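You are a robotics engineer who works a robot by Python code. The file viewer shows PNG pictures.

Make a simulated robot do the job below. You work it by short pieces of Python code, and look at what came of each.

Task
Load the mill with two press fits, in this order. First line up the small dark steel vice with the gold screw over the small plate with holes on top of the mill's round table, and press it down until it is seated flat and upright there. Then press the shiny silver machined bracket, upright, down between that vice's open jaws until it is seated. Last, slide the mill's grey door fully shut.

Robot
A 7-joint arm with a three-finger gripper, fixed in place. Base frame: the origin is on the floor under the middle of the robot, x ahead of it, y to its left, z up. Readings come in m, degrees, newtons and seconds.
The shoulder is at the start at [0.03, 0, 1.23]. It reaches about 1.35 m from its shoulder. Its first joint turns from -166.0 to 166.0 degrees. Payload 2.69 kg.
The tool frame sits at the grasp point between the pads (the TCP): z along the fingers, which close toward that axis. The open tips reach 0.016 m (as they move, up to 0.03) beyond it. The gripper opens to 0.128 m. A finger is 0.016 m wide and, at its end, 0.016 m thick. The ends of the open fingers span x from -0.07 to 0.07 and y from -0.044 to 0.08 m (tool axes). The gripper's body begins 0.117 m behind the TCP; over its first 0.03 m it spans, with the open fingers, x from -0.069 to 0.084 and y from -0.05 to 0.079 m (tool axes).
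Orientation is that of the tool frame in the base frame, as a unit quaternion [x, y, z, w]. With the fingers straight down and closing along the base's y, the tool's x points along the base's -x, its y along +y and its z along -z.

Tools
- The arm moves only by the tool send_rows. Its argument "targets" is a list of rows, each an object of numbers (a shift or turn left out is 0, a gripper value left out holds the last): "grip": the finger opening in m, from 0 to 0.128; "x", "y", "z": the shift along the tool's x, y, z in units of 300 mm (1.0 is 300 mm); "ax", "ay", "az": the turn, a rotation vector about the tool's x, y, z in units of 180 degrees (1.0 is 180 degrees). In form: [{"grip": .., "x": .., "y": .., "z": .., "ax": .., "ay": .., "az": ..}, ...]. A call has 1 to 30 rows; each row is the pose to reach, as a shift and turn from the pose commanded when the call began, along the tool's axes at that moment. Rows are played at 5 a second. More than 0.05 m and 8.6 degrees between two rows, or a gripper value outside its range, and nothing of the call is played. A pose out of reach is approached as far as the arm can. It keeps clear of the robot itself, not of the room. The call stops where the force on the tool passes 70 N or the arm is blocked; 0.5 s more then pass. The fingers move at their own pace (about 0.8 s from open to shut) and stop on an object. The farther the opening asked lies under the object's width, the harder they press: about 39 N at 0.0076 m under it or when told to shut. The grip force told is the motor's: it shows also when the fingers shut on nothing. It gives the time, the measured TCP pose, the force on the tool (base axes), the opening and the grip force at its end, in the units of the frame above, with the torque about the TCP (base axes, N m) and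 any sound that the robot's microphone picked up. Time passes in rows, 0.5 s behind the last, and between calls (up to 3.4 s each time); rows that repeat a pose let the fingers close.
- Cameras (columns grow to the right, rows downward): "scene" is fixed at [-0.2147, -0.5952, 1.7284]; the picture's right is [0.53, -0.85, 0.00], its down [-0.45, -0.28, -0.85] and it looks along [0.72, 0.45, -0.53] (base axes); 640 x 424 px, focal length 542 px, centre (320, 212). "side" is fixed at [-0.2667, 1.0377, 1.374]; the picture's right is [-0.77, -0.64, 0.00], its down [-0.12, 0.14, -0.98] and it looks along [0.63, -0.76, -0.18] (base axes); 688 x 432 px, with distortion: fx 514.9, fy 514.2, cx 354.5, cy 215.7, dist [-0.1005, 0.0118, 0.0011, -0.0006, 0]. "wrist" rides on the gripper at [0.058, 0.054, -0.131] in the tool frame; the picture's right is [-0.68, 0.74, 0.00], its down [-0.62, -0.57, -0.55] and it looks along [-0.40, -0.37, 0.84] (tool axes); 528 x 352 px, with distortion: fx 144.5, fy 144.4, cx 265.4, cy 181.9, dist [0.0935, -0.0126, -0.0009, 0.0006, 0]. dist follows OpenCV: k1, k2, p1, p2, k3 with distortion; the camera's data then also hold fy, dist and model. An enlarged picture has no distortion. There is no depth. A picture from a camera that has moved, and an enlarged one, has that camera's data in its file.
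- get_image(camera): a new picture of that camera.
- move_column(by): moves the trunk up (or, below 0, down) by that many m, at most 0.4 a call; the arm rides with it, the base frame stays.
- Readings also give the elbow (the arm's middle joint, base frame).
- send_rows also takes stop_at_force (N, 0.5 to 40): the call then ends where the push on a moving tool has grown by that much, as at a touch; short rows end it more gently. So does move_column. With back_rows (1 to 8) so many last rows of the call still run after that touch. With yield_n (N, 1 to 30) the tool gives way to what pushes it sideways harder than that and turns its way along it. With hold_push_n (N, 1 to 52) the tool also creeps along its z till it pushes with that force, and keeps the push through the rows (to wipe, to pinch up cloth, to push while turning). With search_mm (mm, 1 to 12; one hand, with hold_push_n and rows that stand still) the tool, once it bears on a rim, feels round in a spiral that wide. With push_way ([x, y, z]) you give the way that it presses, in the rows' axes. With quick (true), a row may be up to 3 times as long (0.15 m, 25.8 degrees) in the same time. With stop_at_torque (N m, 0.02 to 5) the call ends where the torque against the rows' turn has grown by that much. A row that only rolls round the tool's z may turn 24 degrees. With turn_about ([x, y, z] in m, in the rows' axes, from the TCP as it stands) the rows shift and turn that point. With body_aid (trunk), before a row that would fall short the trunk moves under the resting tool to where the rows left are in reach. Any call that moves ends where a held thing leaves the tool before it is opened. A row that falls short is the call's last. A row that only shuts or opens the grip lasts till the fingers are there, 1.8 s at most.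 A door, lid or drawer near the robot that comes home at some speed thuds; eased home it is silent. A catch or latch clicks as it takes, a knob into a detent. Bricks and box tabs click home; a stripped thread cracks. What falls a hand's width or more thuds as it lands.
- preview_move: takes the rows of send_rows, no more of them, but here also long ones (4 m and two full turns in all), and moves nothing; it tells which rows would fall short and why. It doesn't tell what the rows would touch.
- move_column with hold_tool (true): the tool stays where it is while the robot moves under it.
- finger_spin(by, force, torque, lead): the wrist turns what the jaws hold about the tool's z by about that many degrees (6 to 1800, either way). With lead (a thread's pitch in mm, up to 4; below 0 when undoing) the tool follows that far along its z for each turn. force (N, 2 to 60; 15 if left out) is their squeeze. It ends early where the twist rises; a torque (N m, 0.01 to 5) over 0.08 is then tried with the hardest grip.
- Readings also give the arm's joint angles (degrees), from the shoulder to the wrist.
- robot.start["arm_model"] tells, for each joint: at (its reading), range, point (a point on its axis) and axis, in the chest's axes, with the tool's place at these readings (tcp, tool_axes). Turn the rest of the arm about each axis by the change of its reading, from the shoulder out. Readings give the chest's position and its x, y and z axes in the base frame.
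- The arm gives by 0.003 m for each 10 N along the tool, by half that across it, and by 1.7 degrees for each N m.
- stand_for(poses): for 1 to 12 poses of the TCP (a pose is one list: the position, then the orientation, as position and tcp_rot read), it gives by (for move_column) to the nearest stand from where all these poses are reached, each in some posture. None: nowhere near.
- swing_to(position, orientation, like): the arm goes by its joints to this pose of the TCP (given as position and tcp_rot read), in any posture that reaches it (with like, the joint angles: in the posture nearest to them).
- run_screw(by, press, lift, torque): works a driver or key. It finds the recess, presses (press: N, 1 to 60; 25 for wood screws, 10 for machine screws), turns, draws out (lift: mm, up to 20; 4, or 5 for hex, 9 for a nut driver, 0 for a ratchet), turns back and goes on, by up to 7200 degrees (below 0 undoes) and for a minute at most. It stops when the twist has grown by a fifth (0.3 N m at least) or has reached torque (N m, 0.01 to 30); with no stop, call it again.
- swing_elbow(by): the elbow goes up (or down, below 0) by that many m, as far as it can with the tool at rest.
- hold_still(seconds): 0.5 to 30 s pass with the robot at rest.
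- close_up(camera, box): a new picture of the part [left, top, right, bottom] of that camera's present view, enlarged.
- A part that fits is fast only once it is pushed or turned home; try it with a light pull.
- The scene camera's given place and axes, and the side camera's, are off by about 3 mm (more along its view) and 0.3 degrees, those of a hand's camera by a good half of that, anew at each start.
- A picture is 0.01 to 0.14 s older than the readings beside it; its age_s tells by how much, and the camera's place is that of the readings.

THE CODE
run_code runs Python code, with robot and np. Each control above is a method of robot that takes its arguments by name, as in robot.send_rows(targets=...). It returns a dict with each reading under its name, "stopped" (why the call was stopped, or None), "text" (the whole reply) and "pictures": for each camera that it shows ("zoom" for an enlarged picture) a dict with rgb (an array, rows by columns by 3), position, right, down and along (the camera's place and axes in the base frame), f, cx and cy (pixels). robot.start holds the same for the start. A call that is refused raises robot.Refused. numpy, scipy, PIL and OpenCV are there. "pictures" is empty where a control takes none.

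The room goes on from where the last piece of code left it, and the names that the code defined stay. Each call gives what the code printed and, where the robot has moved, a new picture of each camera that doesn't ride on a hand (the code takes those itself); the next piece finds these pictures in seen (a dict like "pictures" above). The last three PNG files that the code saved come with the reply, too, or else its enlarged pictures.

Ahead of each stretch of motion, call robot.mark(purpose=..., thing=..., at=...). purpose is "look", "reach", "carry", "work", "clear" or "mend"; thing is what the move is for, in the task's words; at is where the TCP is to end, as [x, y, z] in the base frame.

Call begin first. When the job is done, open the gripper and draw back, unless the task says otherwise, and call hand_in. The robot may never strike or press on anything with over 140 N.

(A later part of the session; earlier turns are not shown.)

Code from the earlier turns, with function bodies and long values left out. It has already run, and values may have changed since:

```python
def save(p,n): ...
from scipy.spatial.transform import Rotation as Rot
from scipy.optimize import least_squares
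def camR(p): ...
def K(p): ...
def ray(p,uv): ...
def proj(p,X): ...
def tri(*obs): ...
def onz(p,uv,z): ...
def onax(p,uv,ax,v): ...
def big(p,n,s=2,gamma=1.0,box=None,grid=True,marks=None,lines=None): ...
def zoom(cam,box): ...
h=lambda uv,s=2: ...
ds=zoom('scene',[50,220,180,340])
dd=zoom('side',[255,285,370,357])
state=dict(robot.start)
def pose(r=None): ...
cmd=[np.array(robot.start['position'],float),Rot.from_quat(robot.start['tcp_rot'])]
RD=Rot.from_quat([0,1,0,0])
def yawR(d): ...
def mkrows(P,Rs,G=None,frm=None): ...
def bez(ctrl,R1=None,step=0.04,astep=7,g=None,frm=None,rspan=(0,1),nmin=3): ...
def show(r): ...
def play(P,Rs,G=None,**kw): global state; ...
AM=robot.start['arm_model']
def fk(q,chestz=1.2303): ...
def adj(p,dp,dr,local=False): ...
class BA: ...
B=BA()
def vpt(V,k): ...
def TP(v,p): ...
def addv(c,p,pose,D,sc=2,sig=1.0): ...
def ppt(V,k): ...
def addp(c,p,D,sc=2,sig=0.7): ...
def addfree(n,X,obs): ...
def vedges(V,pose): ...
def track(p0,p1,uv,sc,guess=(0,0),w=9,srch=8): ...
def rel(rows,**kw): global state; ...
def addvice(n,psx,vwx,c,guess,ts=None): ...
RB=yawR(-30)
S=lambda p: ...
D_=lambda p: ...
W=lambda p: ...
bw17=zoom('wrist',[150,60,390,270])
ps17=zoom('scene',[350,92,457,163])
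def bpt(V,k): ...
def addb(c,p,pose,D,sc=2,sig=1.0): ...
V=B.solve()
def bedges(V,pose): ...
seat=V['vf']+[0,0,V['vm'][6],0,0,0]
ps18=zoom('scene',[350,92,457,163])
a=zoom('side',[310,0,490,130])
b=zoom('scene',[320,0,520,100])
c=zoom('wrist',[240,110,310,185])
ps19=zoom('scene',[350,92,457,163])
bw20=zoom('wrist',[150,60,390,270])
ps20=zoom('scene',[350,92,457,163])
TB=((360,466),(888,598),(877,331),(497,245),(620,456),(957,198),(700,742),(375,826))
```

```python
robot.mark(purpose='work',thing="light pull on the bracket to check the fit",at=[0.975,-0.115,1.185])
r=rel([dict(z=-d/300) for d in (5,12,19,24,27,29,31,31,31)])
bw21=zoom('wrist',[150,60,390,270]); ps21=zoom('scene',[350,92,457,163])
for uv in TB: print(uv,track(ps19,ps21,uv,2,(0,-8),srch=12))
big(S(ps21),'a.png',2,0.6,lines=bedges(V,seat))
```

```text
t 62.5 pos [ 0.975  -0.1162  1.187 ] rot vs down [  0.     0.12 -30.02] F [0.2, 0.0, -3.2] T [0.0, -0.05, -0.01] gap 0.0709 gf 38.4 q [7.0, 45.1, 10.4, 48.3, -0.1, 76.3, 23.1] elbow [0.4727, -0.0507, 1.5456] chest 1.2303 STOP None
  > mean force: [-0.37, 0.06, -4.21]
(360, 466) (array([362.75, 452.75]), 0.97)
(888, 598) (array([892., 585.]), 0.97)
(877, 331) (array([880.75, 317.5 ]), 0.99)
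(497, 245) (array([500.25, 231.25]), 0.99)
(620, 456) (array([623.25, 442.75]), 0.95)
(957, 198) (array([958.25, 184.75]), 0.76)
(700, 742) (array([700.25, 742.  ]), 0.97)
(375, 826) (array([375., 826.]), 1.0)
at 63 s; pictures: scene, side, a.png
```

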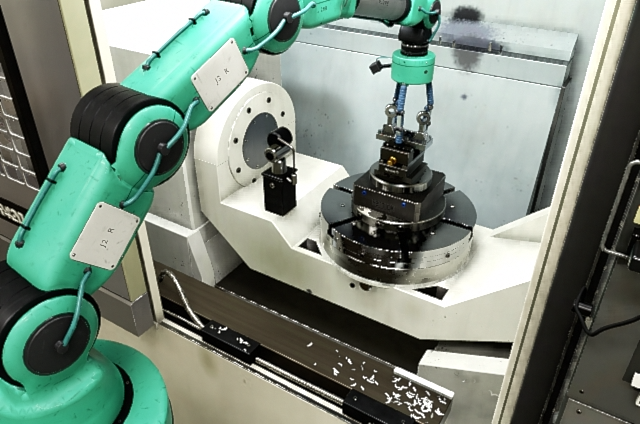

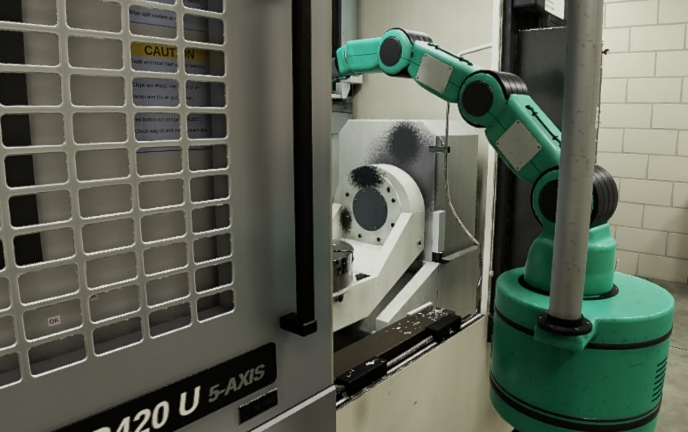

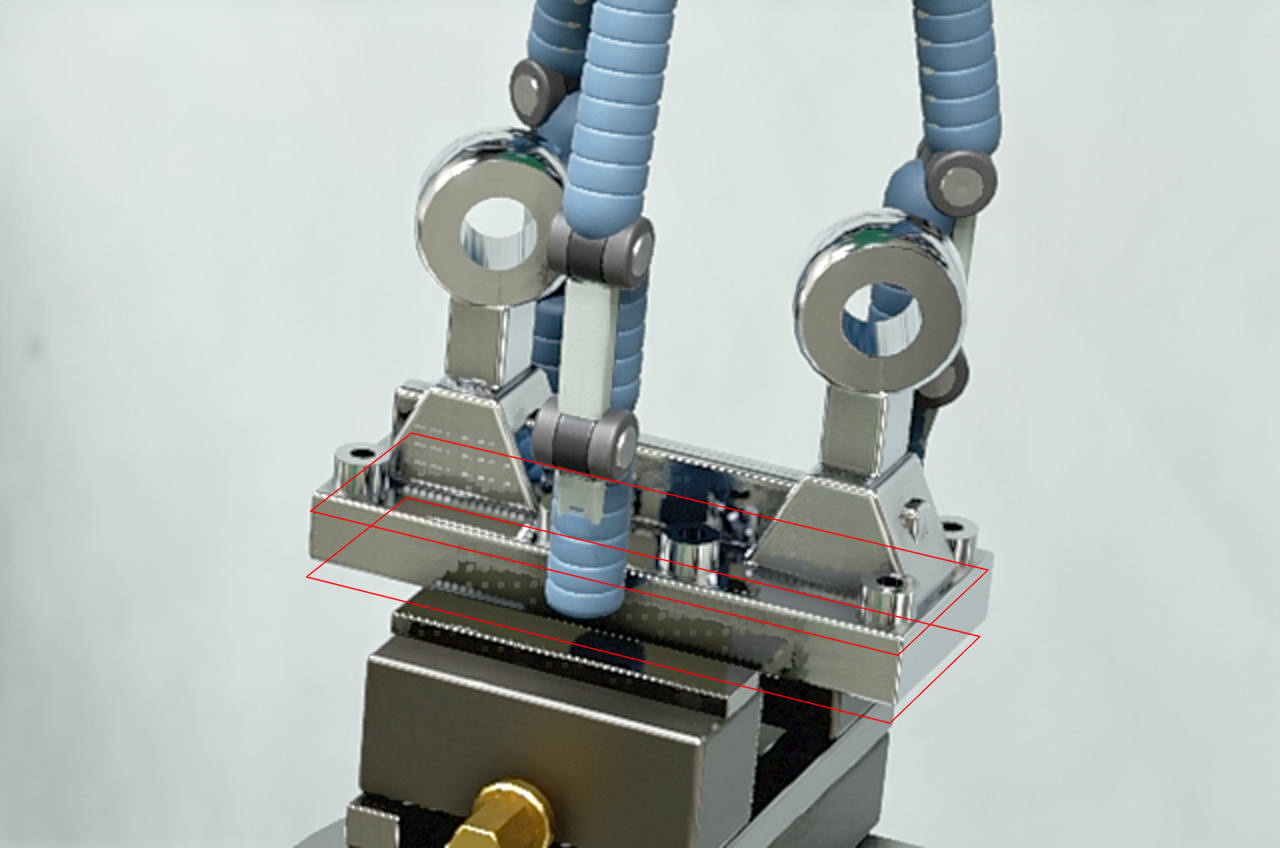

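```python
SB={'t+-':(317,417),'b+-':(312,482),'t--':(907,561),'b--':(899,630),'t-+':(998,477),'b-+':(991,544),'boss+-':(365,378),'boss--':(897,508)}
WB={'t+-':(580,116),'t++':(799,193),'boss+-':(606,168),'bossm-':(529,481),'boss--':(497,600)}
B.var('b20',[.965,-.115,1.144,0,0,0],[.02]*3+[.001,.001,.01])
D={k:track(ps17,ps20,uv,2,(-7,90),w=6,srch=4) for k,uv in SB.items()}; print(D); addb('scene',ps20,'b20',{k:v[0] for k,v in D.items() if v[1]>.85})
D={k:track(bw17,bw20,uv,2.5,(0,0),w=6,srch=5) for k,uv in WB.items()}; print(D); addb('w20',bw20,'b20',{k:v[0] for k,v in D.items() if v[1]>.7},2.5)
addv('w20',bw20,'vf',{'n+-':(480,223),'n++':(541,243),'jaw n+-':(440,208),'r+-':(457,185)},2.5); B.add('w20',bw20,(863,14),lambda V:V['tscrew'],2.5)
V=B.solve(); print('bracket - vice',V['b20']-V['vf'],V['vm'])
z=zoom('wrist',[215,75,305,135]); big(W(z),'a.png',2.5,0.6)
z=zoom('scene',[395,130,449,166]); big(z,'b.png',2,0.5)
```

```text
{'t+-': (array([311.5 , 504.75]), 0.99), 'b+-': (array([307.25, 569.  ]), 0.99), 't--': (array([896.75, 650.75]), 0.84), 'b--': (array([894.25, 721.  ]), 0.91), 't-+': (array([988.25, 565.5 ]), 0.98), 'b-+': (array([981.25, 631.25]), 0.99), 'boss+-': (array([359.5, 466. ]), 1.0), 'boss--': (array([888. , 598.5]), 0.94)}
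{'t+-': (array([580.  , 119.75]), 0.95), 't++': (array([811.1875, 199.5625]), 0.86), 'boss+-': (array([606.625 , 169.5625]), 0.98), 'bossm-': (array([530.25, 476.  ]), 0.98), 'boss--': (array([498.875 , 593.4375]), 0.95)}
rms 0.5724772844497741 [('scene', 'v4b--', array([-2. , -0.2])), ('scene', 'b20b--', array([-2. , -1.4])), ('w20', 'b20t++', array([-5.9, -0.7]))]
bracket - vice [ 0.0009 -0.      0.066   0.0003 -0.     -0.0058] [0.0272 0.0418 0.038  0.0705 0.0233 0.0528 0.0651 0.0573 0.0327 0.0375]
at 63 s; pictures: a.png, b.png
```

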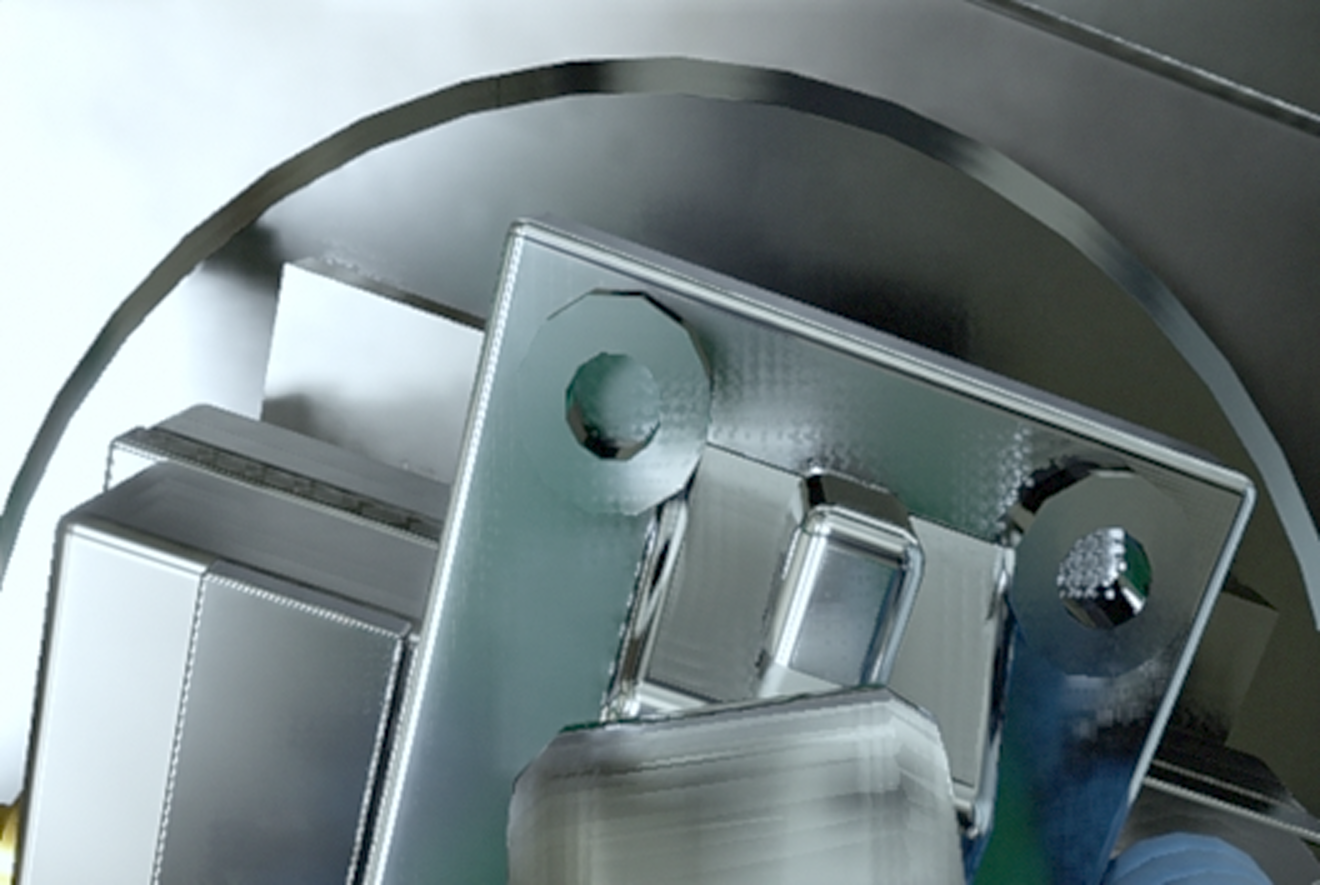

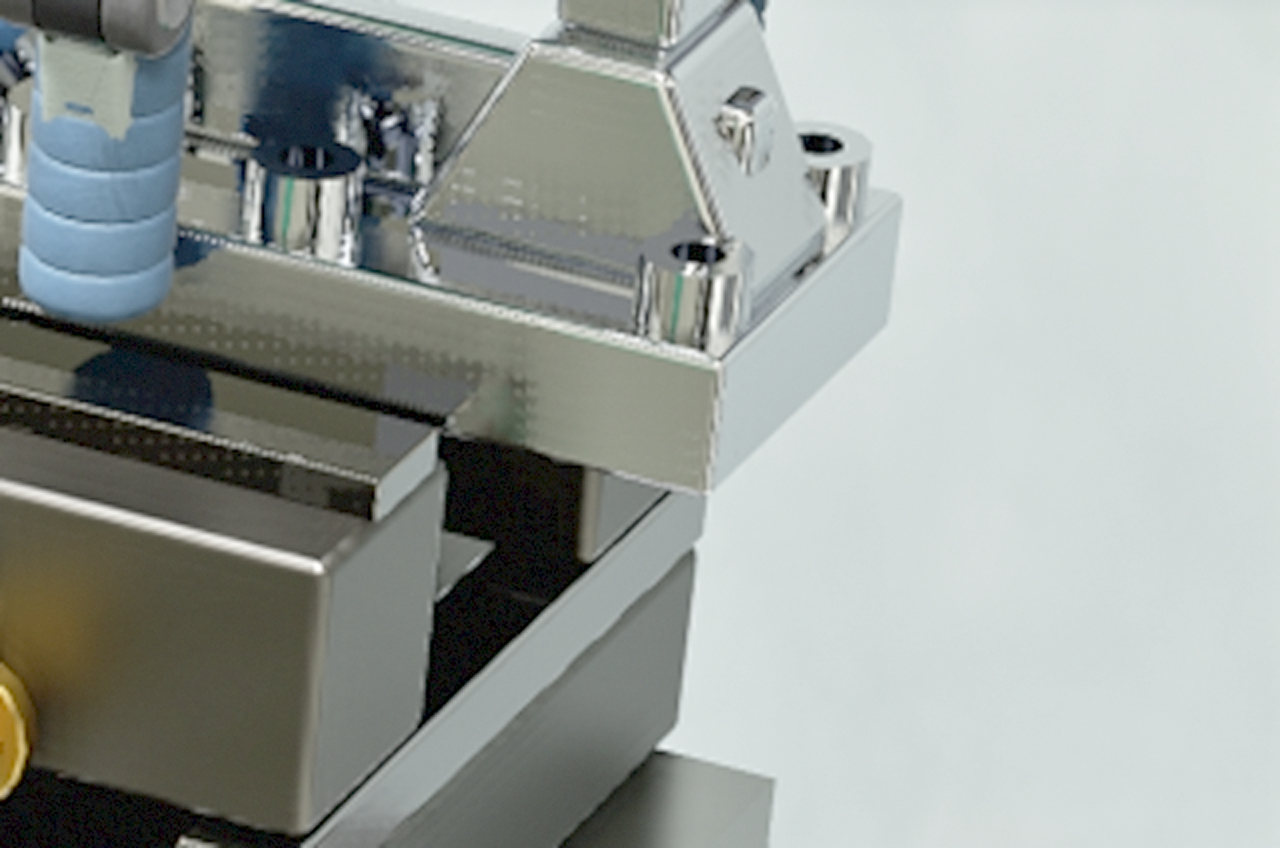

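```python
B.obs=[o for o in B.obs if o[5] not in('b20t++','b20b--')]
addb('w20',bw20,'b20',{'t++':(794,195)},2.5)
V=B.solve(); off=V['b20']-V['vf']; print('bracket - vice',off)
dx=float(np.clip(-(off[0]+0.0002),-0.001,0.001)); dy=float(np.clip(-(off[1]-0.00035),-0.001,0.001))
cmd[:]=[np.array(state['position']),RB]; c=cmd[0].copy(); R1=Rot.from_rotvec([0,0,-0.5*off[5]])*RB
robot.mark(purpose='mend',thing="lift the bracket clear and press it home again",at=[0.975,-0.116,1.183])
P=[c+[dx,dy,d] for d in (0.004,0.013,0.022,0.026,0.022,0.014,0.006,0.001,-0.002,-0.004)]
r=play(P,[R1]*len(P))
robot.mark(purpose='work',thing="press the bracket between the vice's jaws",at=[0.975,-0.116,1.183])
r=rel([dict(z=0.0)]*16,hold_push_n=52)
bw22=zoom('wrist',[150,60,390,270]); ps22=zoom('scene',[350,92,457,163])
for uv in TB: print(uv,track(ps19,ps22,uv,2,(0,8),srch=12))
big(S(ps22),'a.png',2,0.6,lines=bedges(V,seat))
```

```text
rms 0.48150009886785544 [('scene', 'v4b--', array([-2. , -0.2]))]
bracket - vice [ 0.0006  0.      0.0661  0.0002  0.0001 -0.0048]
t 64.8 pos [ 0.9745 -0.1142  1.1823] rot vs down [ -0.12   0.23 -30.02] F [-0.5, 0.4, -4.2] T [0.0, -0.03, -0.01] gap 0.0709 gf 38.7 q [6.9, 45.2, 10.5, 48.3, -0.1, 76.1, 23.2] elbow [0.4734, -0.0526, 1.5448] chest 1.2303 STOP None
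  > joints allow a turn about the tool's z of: [150.0, -190.0]
t 68.2 pos [ 0.9751 -0.1153  1.1821] rot vs down [ -0.35  -0.12 -30.13] F [-1.2, 1.8, 48.8] T [-0.01, 0.66, 0.01] gap 0.0712 gf 38.8 q [6.9, 45.7, 10.4, 47.9, -0.3, 76.1, 23.3] elbow [0.4771, -0.055, 1.5372] chest 1.2316 STOP None
  > mean force: [-1.89, -1.43, 37.69]
(360, 466) (array([360.75, 466.  ]), 0.97)
(888, 598) (array([889.  , 597.75]), 0.94)
(877, 331) (array([877.5 , 331.25]), 0.97)
(497, 245) (array([497.75, 245.  ]), 0.99)
(620, 456) (array([620.  , 458.25]), 0.87)
(957, 198) (array([955.  , 201.25]), 0.76)
(700, 742) (array([700., 742.]), 1.0)
(375, 826) (array([375., 826.]), 1.0)
at 68 s; pictures: scene, side, a.png
```

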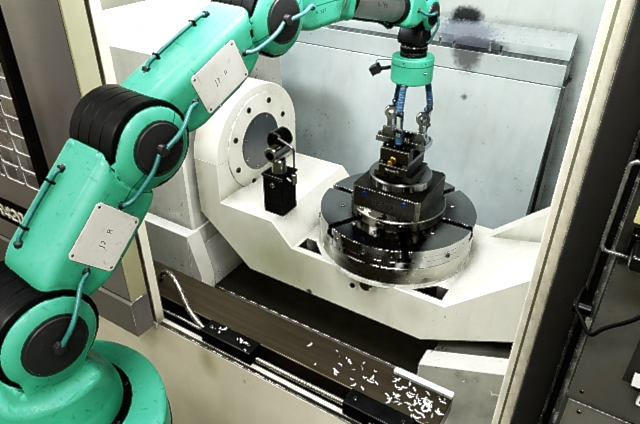

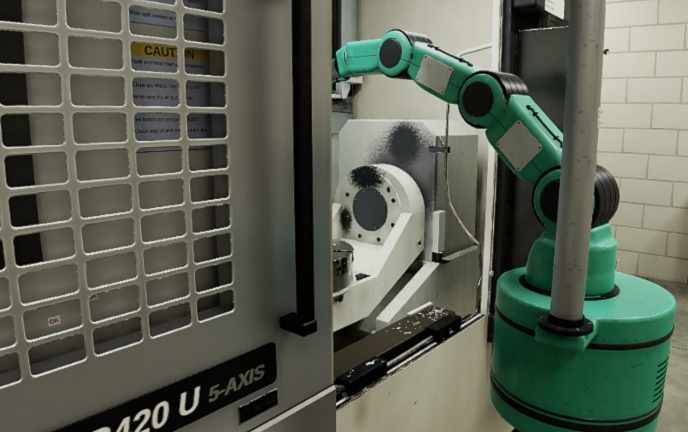

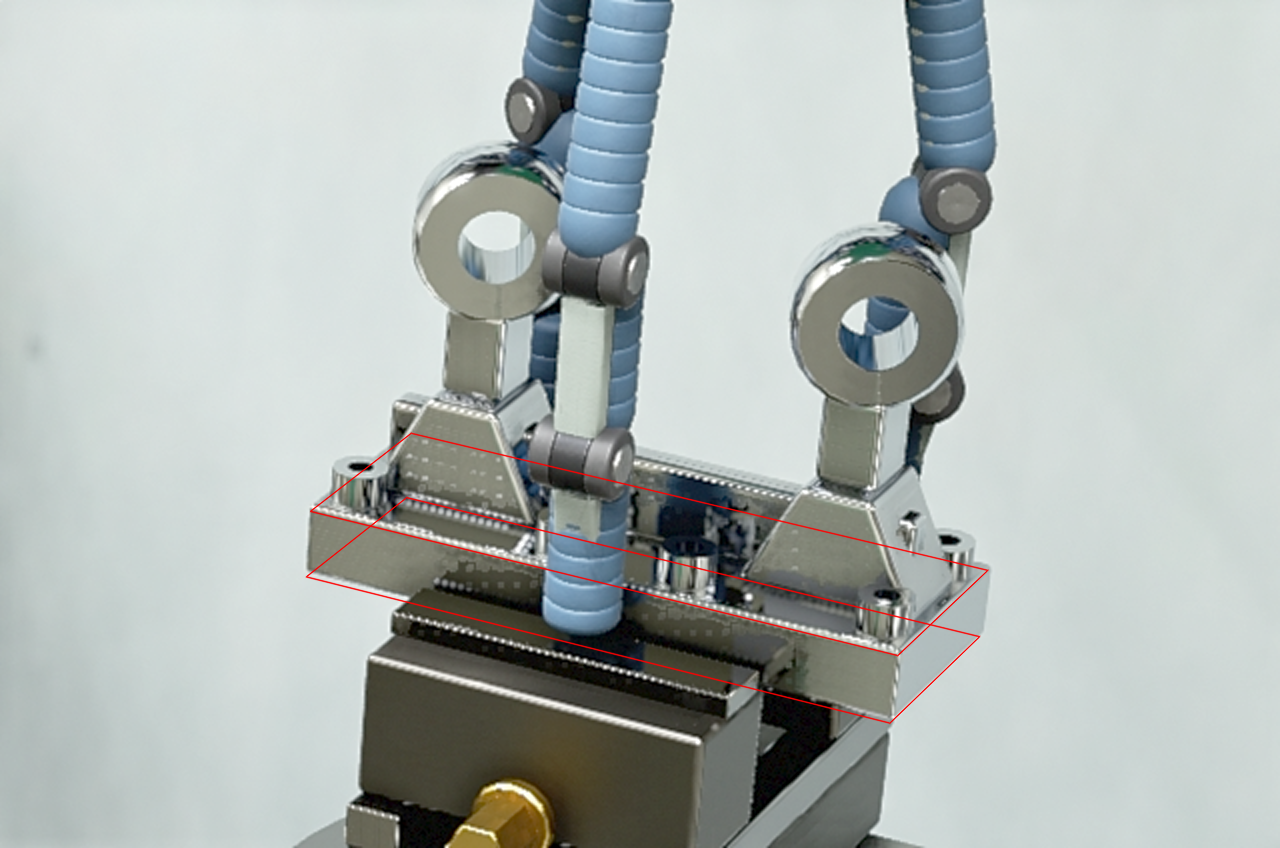

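```python
robot.mark(purpose='work',thing="press the bracket between the vice's jaws",at=[0.975,-0.116,1.182])
r=rel([dict(z=d/300) for d in (3,6,6,6,2,-6,-16,-24,-28,-29)])
bw23=zoom('wrist',[150,60,390,270]); ps23=zoom('scene',[350,92,457,163])
for uv in TB: print(uv,track(ps19,ps23,uv,2,(0,8),srch=12))
big(S(ps23),'a.png',2,0.6,lines=bedges(V,seat))
hs=zoom('scene',[0,120,170,300]); big(hs,'b.png',2,0.45)
sd2=robot.get_image(camera='side')['pictures']['side']; big(sd2,'c.png',2,0.5)
```

```text
t 70.5 pos [ 0.9759 -0.1154  1.1778] rot vs down [  0.     0.12 -29.91] F [-0.2, -0.9, -2.6] T [0.06, -0.13, -0.06] gap 0.0711 gf 38.8 q [6.9, 45.1, 10.7, 48.5, 0.0, 75.7, 23.1] elbow [0.473, -0.052, 1.5424] chest 1.2295 STOP None
(360, 466) (array([361.25, 465.5 ]), 0.96)
(888, 598) (array([889.5, 597. ]), 0.96)
(877, 331) (array([878.25, 330.25]), 0.97)
(497, 245) (array([498.  , 244.25]), 0.99)
(620, 456) (array([619.5 , 474.75]), 0.76)
(957, 198) (array([954.25, 216.75]), 0.72)
(700, 742) (array([700., 742.]), 1.0)
(375, 826) (array([375., 826.]), 1.0)
at 71 s; pictures: scene, side, a.png, b.png, c.png
```

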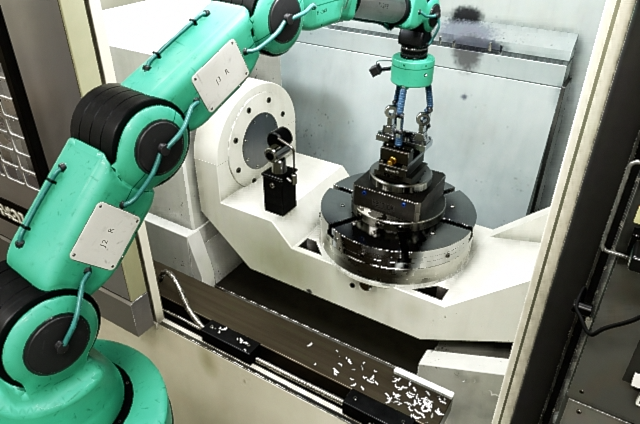

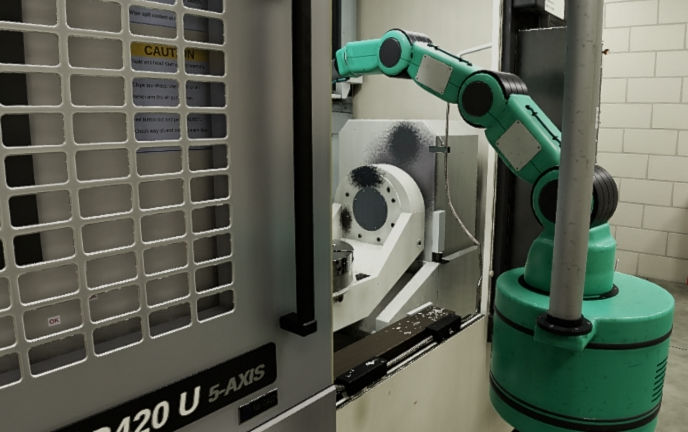

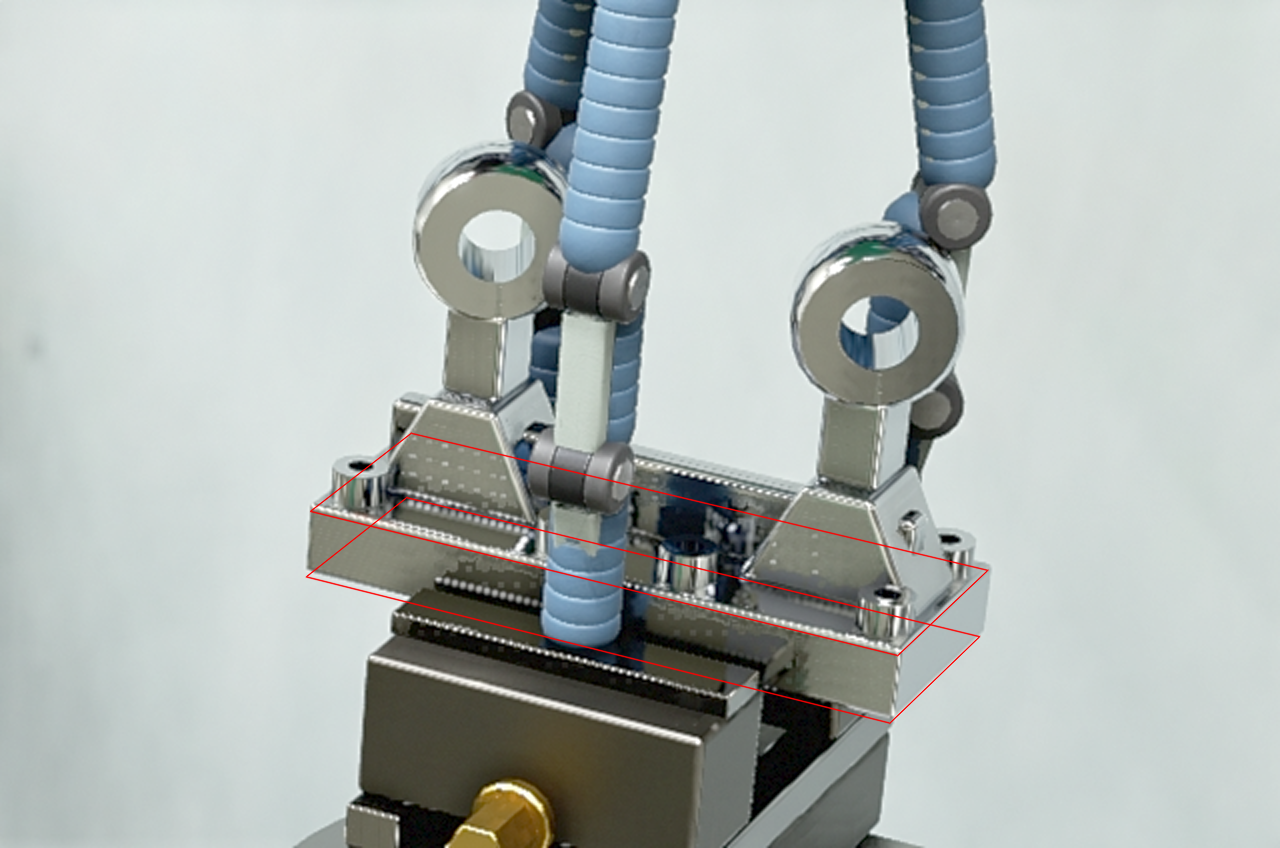

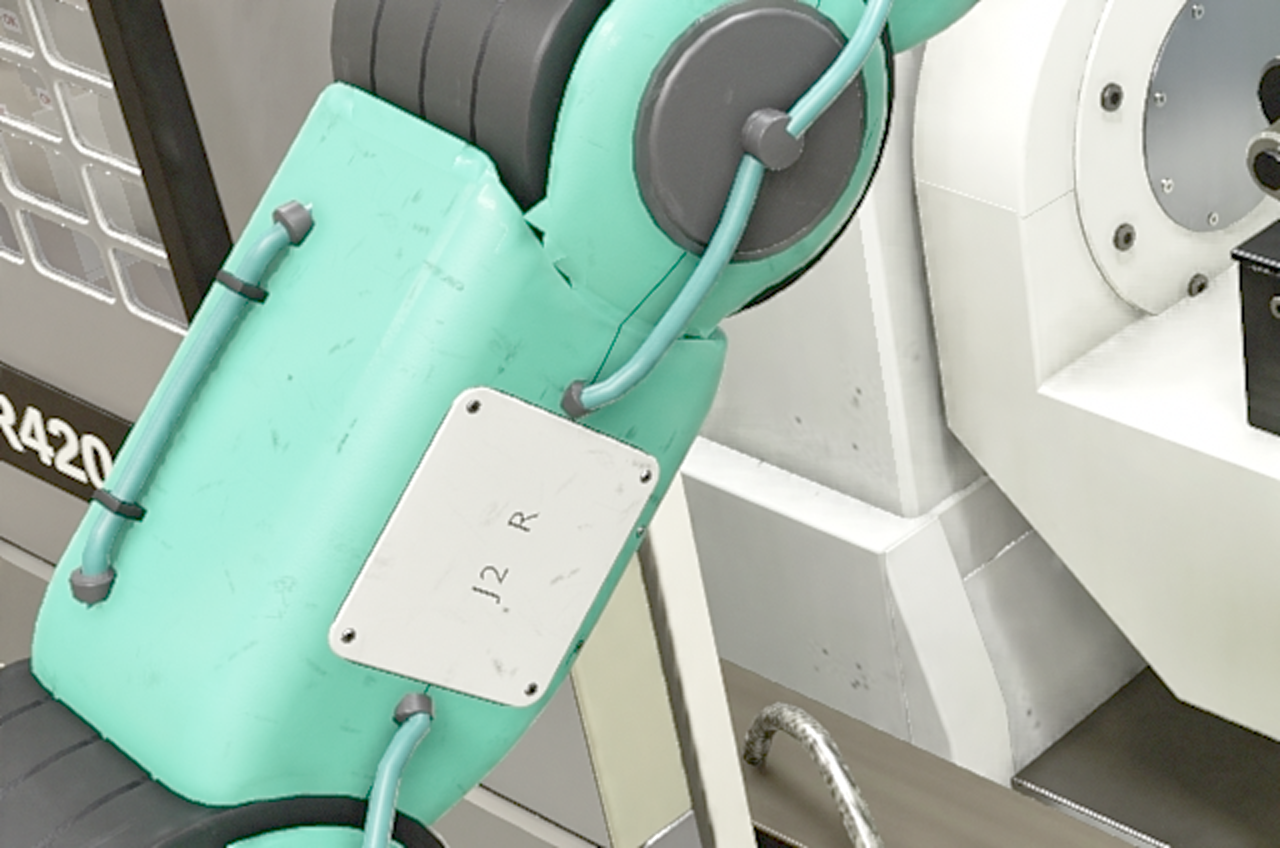

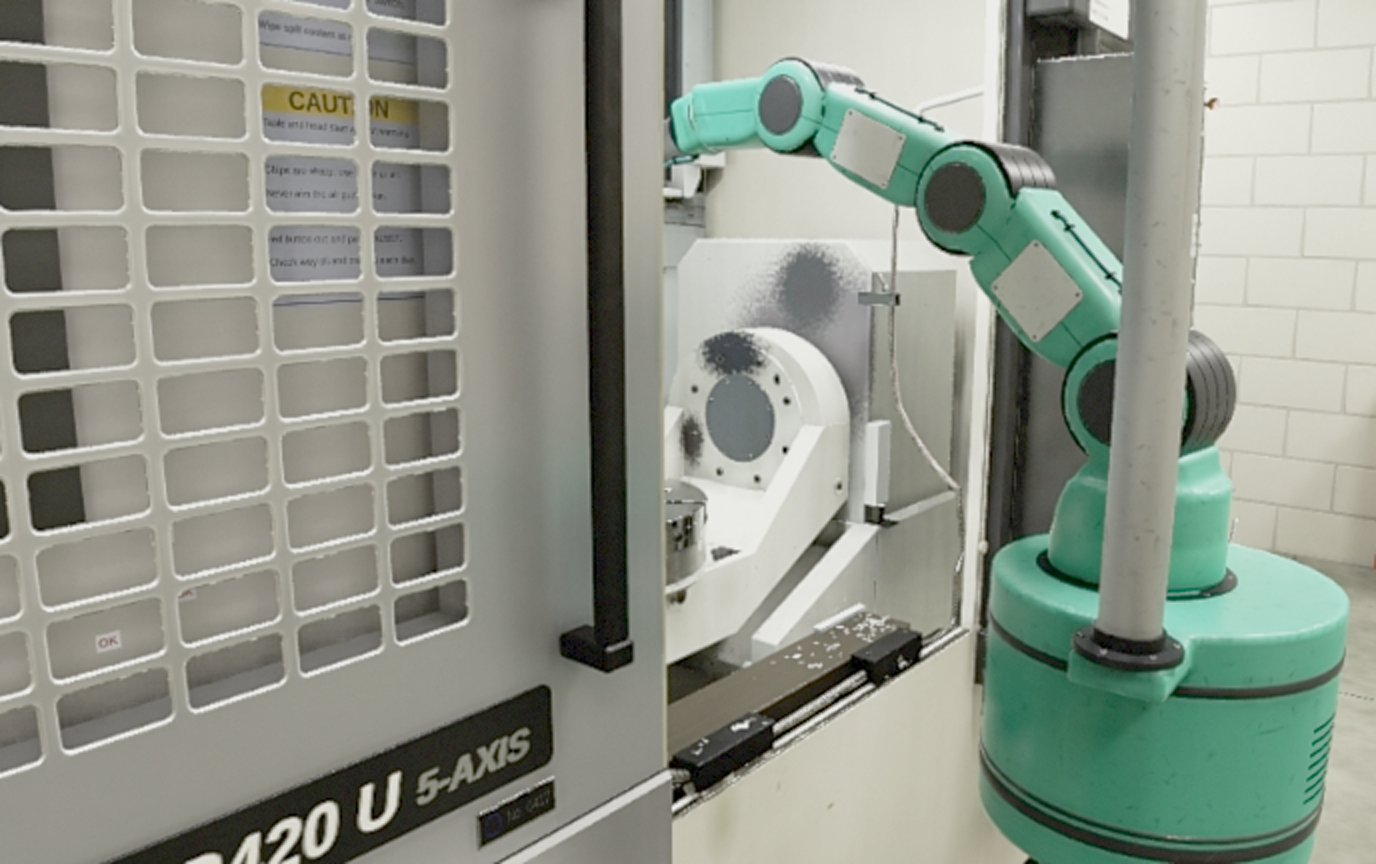

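```python
print('standoff',tri((S(ds),h((413,22))),(D_(dd),h((458,323)))))
xd=0.388
A=onax(D_(dd),h((303,385)),0,xd); print('standoff +y door',A, 'standoff -y door',onax(D_(dd),h((458,323)),0,xd))
for n,uv in (('front +y top',(590,487)),('front -y top',(742,418)),('bar left',(507,425)),('bar mid',(597,466)),('bar right',(715,408))): print(n,onz(D_(dd),h(uv),A[2]))
def vline(o1,o2):
    (a,d),(b,e)=ray(*o1),ray(*o2); t=np.linalg.solve(np.array([d[:2],-e[:2]]).T,b[:2]-a[:2]); return a+d*t[0],b+e*t[1]
print('bar centre',vline((S(hs),h((160,120))),(D_(dd),h((608,200)))))
print('bar top standoff?',onax(D_(sd2),h((560,0)),0,xd))
print('mast base',onz(D_(sd2),h((1128,652)),1.053),onz(D_(sd2),h((1098,652)),1.053),'J1 base',onz(D_(sd2),h((1137,570)),1.053))
for uv in ((995,560),(1345,595),(1260,640),(1050,600)): print('trunk',onz(D_(sd2),h(uv),1.05))
print('door edge',onax(S(ds),h((750,578)),0,xd)); ye=onax(S(ds),h((750,578)),0,xd)[1]
for uv in ((865,510),(915,720),(940,728),(985,695)): print(onax(S(ds),h(uv),1,ye))
cp=zoom('scene',[480,100,640,424]); big(cp,'a.png',2,0.5)
cq=zoom('side',[470,0,640,260]); big(cq,'b.png',2,0.5)
wf=robot.get_image(camera='wrist')['pictures']['wrist']; big(wf,'c.png',2.5,0.6)
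```

```text
standoff (array([0.3879, 0.424 , 1.0326]), [0.0002, 0.0002])
standoff +y door [0.388  0.4559 1.0323] standoff -y door [0.388  0.424  1.0327]
front +y top [0.327  0.456  1.0323]
front -y top [0.3283 0.4231 1.0323]
bar left [0.3531 0.4473 1.0323]
bar mid [0.3318 0.4498 1.0323]
bar right [0.3341 0.4228 1.0323]
bar centre (array([0.3388, 0.4398, 1.2462]), array([0.3388, 0.4398, 1.0684]))
bar top standoff? [0.388  0.4403 1.5749]
mast base [-0.0359  0.2276  1.053 ] [-0.0163  0.2426  1.053 ] J1 base [0.0265 0.0035 1.053 ]
trunk [0.1595 0.0535 1.05  ]
trunk [-0.1597 -0.0522  1.05  ]
trunk [-0.1168  0.1246  1.05  ]
trunk [0.0658 0.1378 1.05  ]
door edge [0.388  0.3148 0.8424]
[0.4386 0.3148 0.8359]
[0.4403 0.3148 0.734 ]
[0.4501 0.3148 0.722 ]
[0.4725 0.3148 0.7206]
at 71 s; pictures: a.png, b.png, c.png
```

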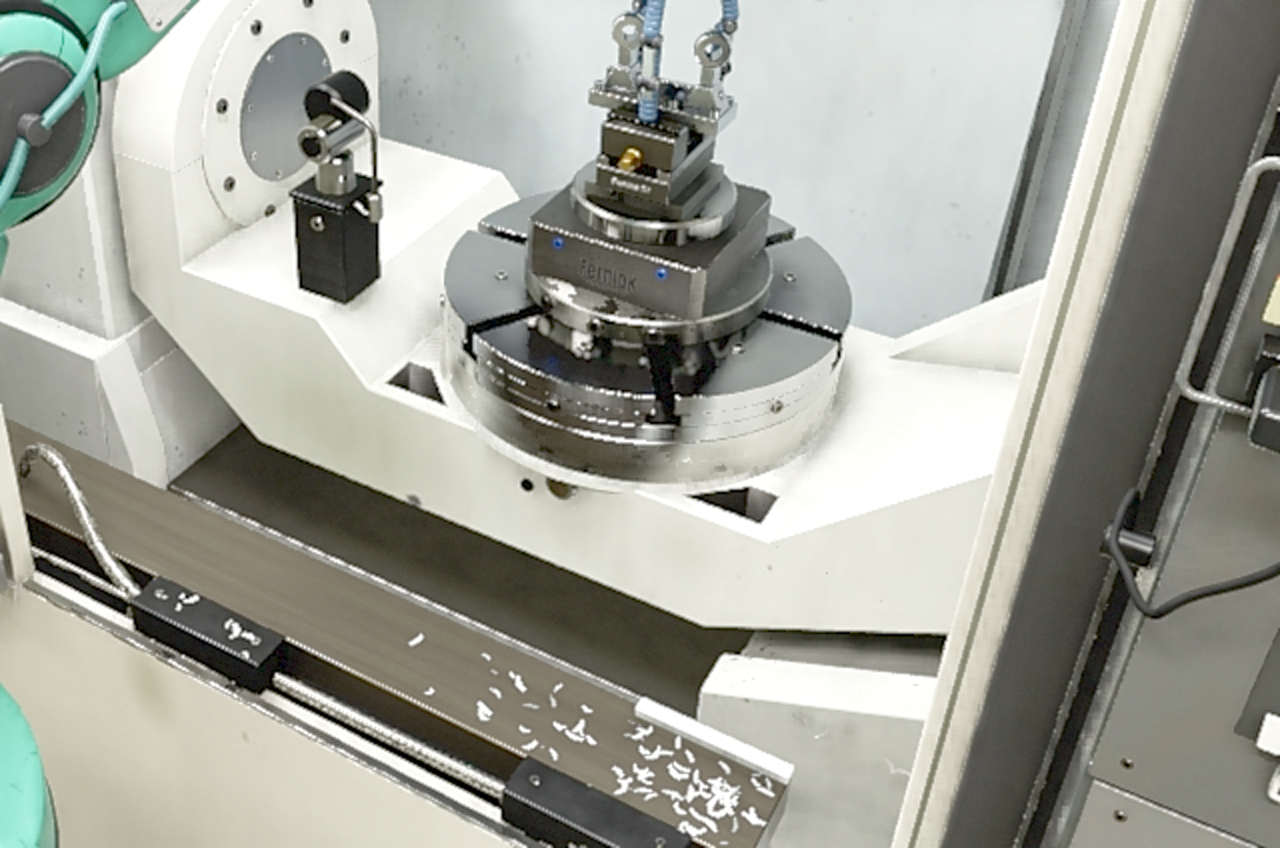

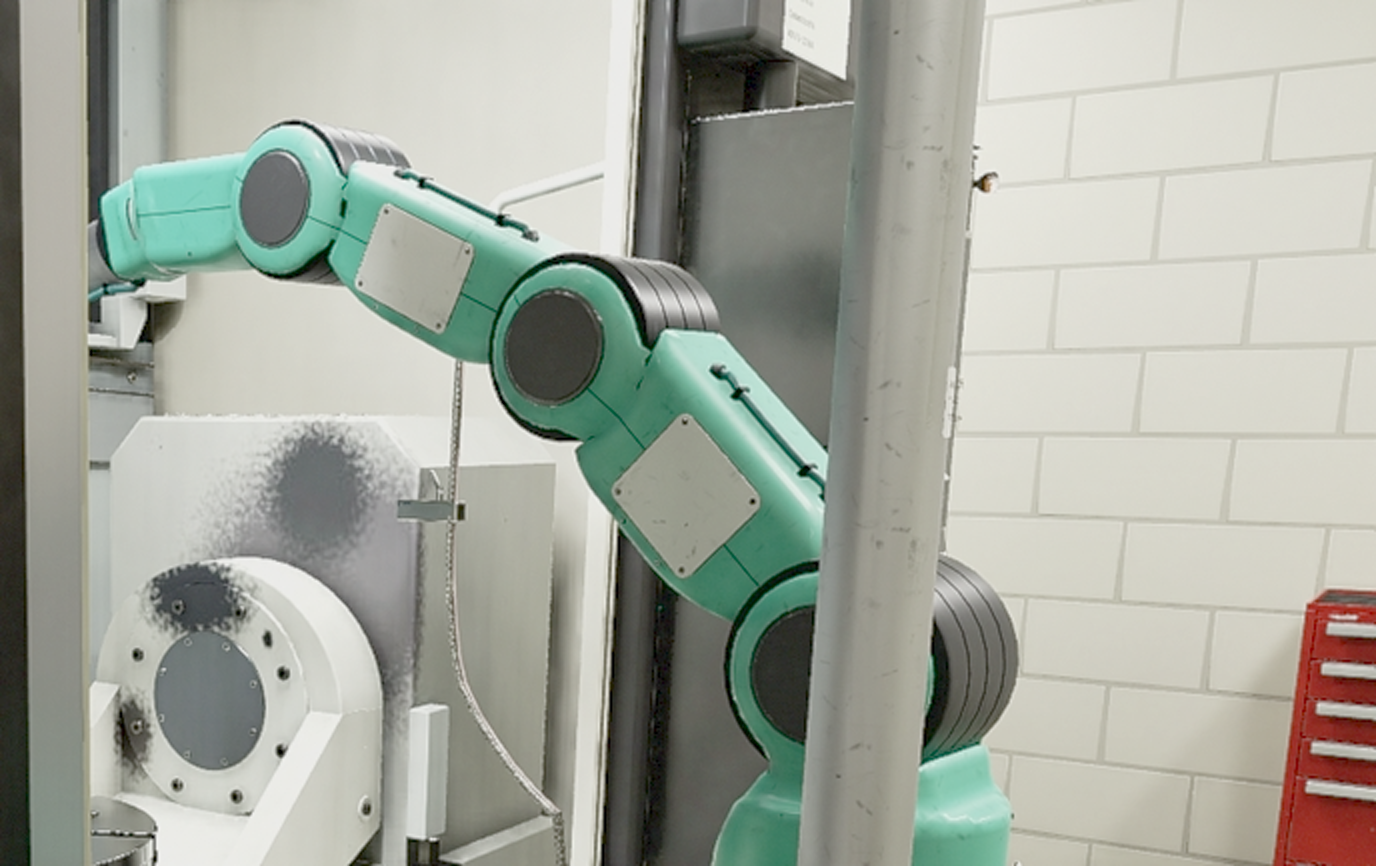

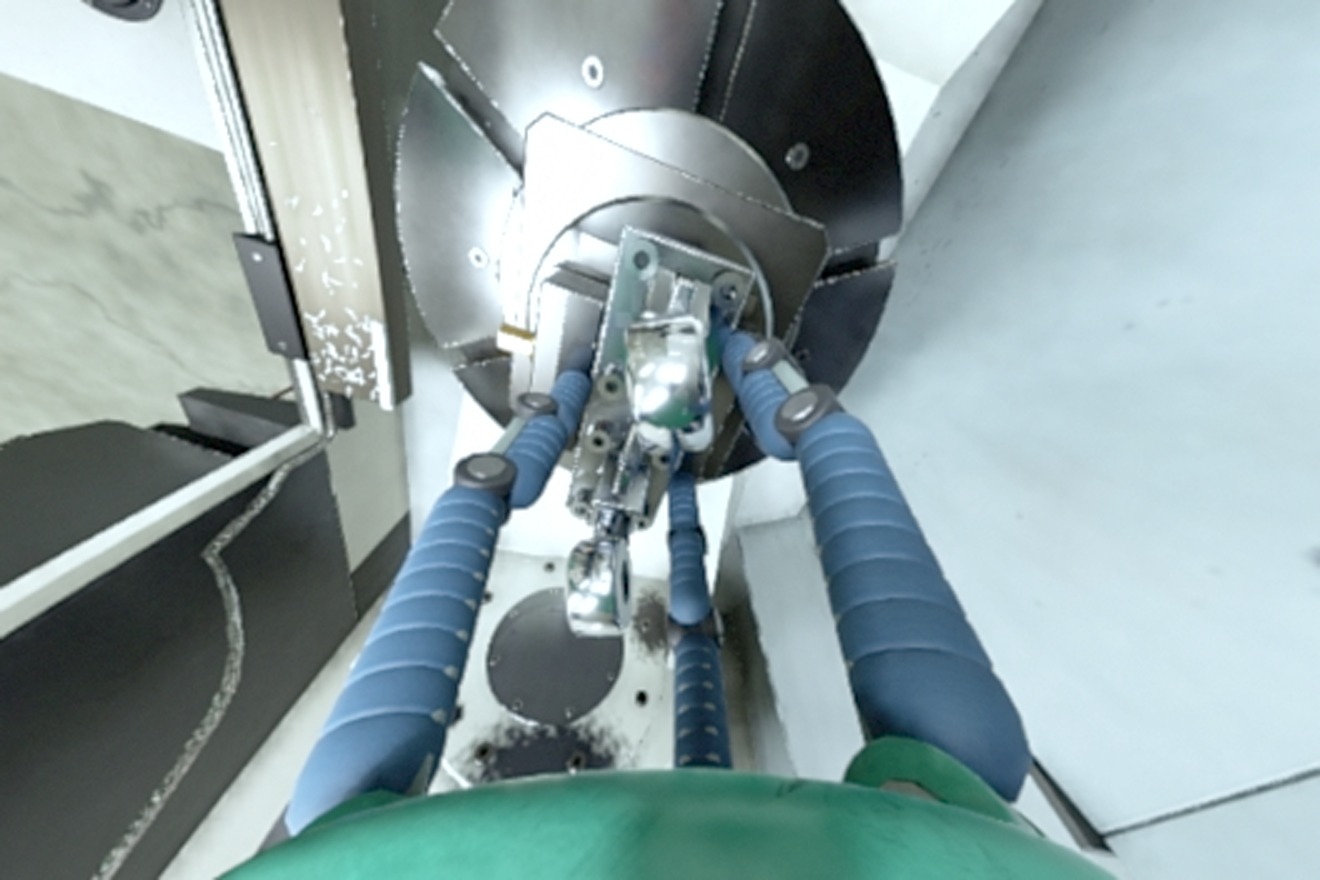

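```python
def RT(al,be): return Rot.from_euler('y',-be,degrees=True)*Rot.from_euler('x',-al,degrees=True)*RD
lo,hi=np.array(AM['range']).T
def ik(p,R,q0,cz=1.2297):
    def f(q):
        a,b,_=fk(q,cz); return np.r_[(a-p)*1000,np.degrees((b*R.inv()).as_rotvec())*5,(q-q0)*0.02]
    o=least_squares(f,np.clip(q0,lo+.01,hi-.01),bounds=(lo,hi)); return o.x,np.linalg.norm(o.fun[:6])
cmd[:]=[np.array([0.9755,-0.1154,1.1785]),RB]
def doorplan(al,be,z):
    Rp=RT(al,be); tip=Rp.apply([0,-0.005,0.027]); x=0.341-tip[0]
    W_=[([0.9755,0.03,1.2],RB),([0.7,0.06,1.2],yawR(-15)),([0.40,0.04,z+.03],RT(al*.5,4)),([0.29,0.15,z],RT(al*.8,7)),([0.265,0.32,z],RT(al,8)),([0.265,0.47,z],RT(al,8)),([x,0.51,z],Rp)]
    W_+=[([x,y,z],Rp) for y in np.arange(0.45,-0.43,-0.06)]
    return [np.array(w[0]) for w in W_],[w[1] for w in W_]
for al,be,z in ((30,20,1.12),(30,15,1.12),(35,12,1.12),(30,15,1.2)):
    P,Rs=doorplan(al,be,z); print(al,be,z,robot.preview_move(targets=mkrows(P,Rs))['text'])
P,Rs=doorplan(30,15,1.12); q=np.array(state['joint angles'])
for p,R in zip(P,Rs):
    q,e=ik(p,R,q); pts=fk(q)[2]; print(p.round(3),q.round(0),round(e,1),'J3',pts[2].round(2),'J4',pts[3].round(2),'wr',pts[5].round(2))
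```

```text
30 20 1.12 every row is in reach
30 15 1.12 every row is in reach
35 12 1.12 every row is in reach
30 15 1.2 every row is in reach
[0.976 0.03  1.2  ] [-2. 44. 10. 49. -0. 77. 32.] 0.0 J3 [0.22 0.01 1.43] J4 [0.47 0.01 1.55] wr [0.98 0.03 1.48]
[0.7  0.06 1.2 ] [-5.  8. 22. 92. -0. 57. 20.] 0.0 J3 [0.07 0.   1.5 ] J4 [0.25 0.02 1.72] wr [0.7  0.06 1.48]
[0.4  0.04 1.15] [-18. -21.  29. 128. -21.  47.  33.] 0.0 J3 [-0.07 -0.03  1.49] J4 [ 0.01 -0.01  1.75] wr [0.38 0.11 1.42]
[0.29 0.15 1.12] [-49. -22.  34. 130. -25.  55.  68.] 0.0 J3 [-0.04 -0.08  1.49] J4 [ 0.03 -0.    1.75] wr [0.26 0.26 1.37]
[0.265 0.32  1.12 ] [-66.  -4.  32. 113. -20.  66.  81.] 0.0 J3 [ 0.02 -0.02  1.51] J4 [0.09 0.13 1.73] wr [0.23 0.46 1.36]
[0.265 0.47  1.12 ] [-72.  10.  29.  97. -17.  72.  83.] 0.0 J3 [0.04 0.04 1.5 ] J4 [0.11 0.24 1.69] wr [0.23 0.61 1.36]
[0.336 0.51  1.12 ] [-70.  15.  27.  90. -24.  73.  86.] 0.0 J3 [0.06 0.07 1.5 ] J4 [0.13 0.27 1.67] wr [0.27 0.65 1.35]
[0.336 0.45  1.12 ] [-68.   9.  29.  97. -25.  70.  86.] 0.0 J3 [0.05 0.04 1.5 ] J4 [0.13 0.23 1.69] wr [0.27 0.59 1.35]
[0.336 0.39  1.12 ] [-65.   4.  31. 104. -27.  67.  85.] 0.0 J3 [0.04 0.02 1.51] J4 [0.12 0.19 1.71] wr [0.27 0.53 1.35]
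[0.336 0.33  1.12 ] [-63.  -1.  32. 110. -28.  64.  85.] 0.0 J3 [ 0.03 -0.01  1.51] J4 [0.11 0.15 1.72] wr [0.27 0.47 1.35]
[0.336 0.27  1.12 ] [-59.  -7.  33. 116. -30.  62.  84.] 0.0 J3 [ 0.01 -0.03  1.5 ] J4 [0.1  0.11 1.73] wr [0.27 0.41 1.35]
[0.336 0.21  1.12 ] [-55. -11.  34. 122. -33.  59.  82.] 0.0 J3 [-0.   -0.05  1.5 ] J4 [0.08 0.07 1.74] wr [0.27 0.35 1.35]
[0.336 0.15  1.12 ] [-50. -16.  34. 127. -36.  57.  80.] 0.0 J3 [-0.02 -0.06  1.5 ] J4 [0.06 0.04 1.74] wr [0.27 0.29 1.35]
[0.336 0.09  1.12 ] [-44. -21.  34. 132. -39.  54.  77.] 0.0 J3 [-0.04 -0.07  1.49] J4 [0.04 0.   1.75] wr [0.27 0.23 1.35]
[0.336 0.03  1.12 ] [-35. -25.  33. 137. -44.  51.  72.] 0.0 J3 [-0.06 -0.07  1.48] J4 [ 0.   -0.02  1.75] wr [0.27 0.17 1.35]
[ 0.336 -0.03   1.12 ] [-25. -28.  33. 140. -48.  47.  66.] 0.0 J3 [-0.09 -0.05  1.47] J4 [-0.03 -0.03  1.74] wr [0.27 0.11 1.35]
[ 0.336 -0.09   1.12 ] [-12. -30.  32. 143. -54.  42.  59.] 0.0 J3 [-0.11 -0.03  1.47] J4 [-0.05 -0.02  1.74] wr [0.27 0.05 1.35]
[ 0.336 -0.15   1.12 ] [  2. -31.  32. 143. -59.  35.  52.] 0.0 J3 [-0.11  0.    1.47] J4 [-0.06  0.    1.74] wr [ 0.27 -0.01  1.35]
[ 0.336 -0.21   1.12 ] [ 16. -29.  32. 142. -65.  28.  45.] 0.0 J3 [-0.1   0.04  1.47] J4 [-0.05  0.02  1.74] wr [ 0.27 -0.07  1.35]
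[ 0.336 -0.27   1.12 ] [ 28. -27.  32. 140. -70.  21.  40.] 0.0 J3 [-0.08  0.06  1.48] J4 [-0.02  0.02  1.75] wr [ 0.27 -0.13  1.35]
[ 0.336 -0.33   1.12 ] [ 38. -23.  33. 136. -74.  16.  35.] 0.0 J3 [-0.06  0.07  1.48] J4 [0.02 0.01 1.75] wr [ 0.27 -0.19  1.35]
[ 0.336 -0.39   1.12 ] [ 46. -18.  32. 132. -76.  11.  31.] 0.0 J3 [-0.03  0.06  1.49] J4 [ 0.05 -0.02  1.75] wr [ 0.27 -0.25  1.35]
at 71 s; pictures: scene, side
```

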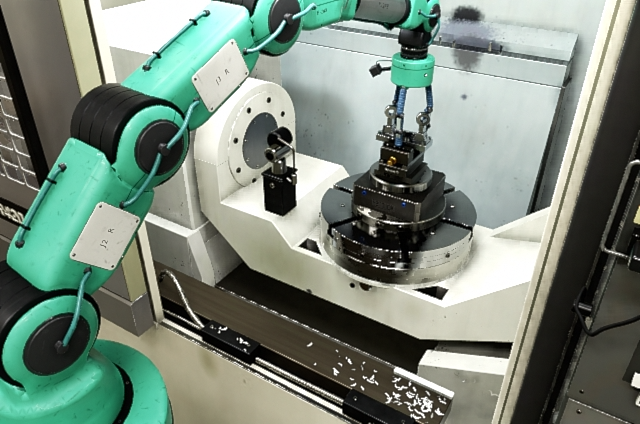

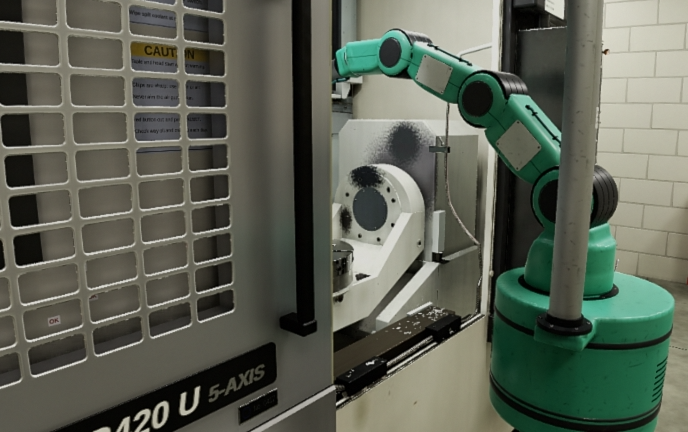

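```python
robot.mark(purpose='clear',thing='shiny silver bracket',at=[0.975,0.035,1.205])
c=cmd[0].copy()
P,Rs,G=bez([c+[0.003,0.0,0.025],[0.979,-0.02,1.205],[0.976,0.035,1.205]],step=0.035,g=0.10)
P=[c,c]+P;Rs=[RB]*2+Rs;G=[0.08,0.10]+G
r=play(P,Rs,G)
ps24=zoom('scene',[350,92,457,163]); bw24=zoom('wrist',[190,170,330,290])
for uv in ((360,466),(888,598),(877,331),(497,245),(700,742),(375,826)): print(uv,track(ps19,ps24,uv,2,(0,0),srch=8))
big(S(ps24),'a.png',2,0.6); big(bw24,'b.png',2.5,0.6)
```

```text
t 73.8 pos [0.9745 0.0348 1.2034] rot vs down [ -0.23  -0.12 -29.66] F [0.3, 0.2, 0.1] T [0.0, -0.01, -0.02] gap 0.0998 gf 0.1 q [-2.2, 43.7, 10.4, 49.0, -0.2, 77.0, 31.8] elbow [0.4694, 0.0211, 1.5544] chest 1.2296 STOP None
  > joints allow a turn about the tool's z of: [140.0, -200.0]
(360, 466) (array([356.5 , 466.75]), 0.97)
(888, 598) (array([886.5 , 597.25]), 0.94)
(877, 331) (array([893., 315.]), 0.14)
(497, 245) (array([492.  , 245.25]), 0.97)
(700, 742) (array([700., 742.]), 1.0)
(375, 826) (array([374.75, 825.75]), 0.99)
at 74 s; pictures: scene, side, a.png, b.png
```

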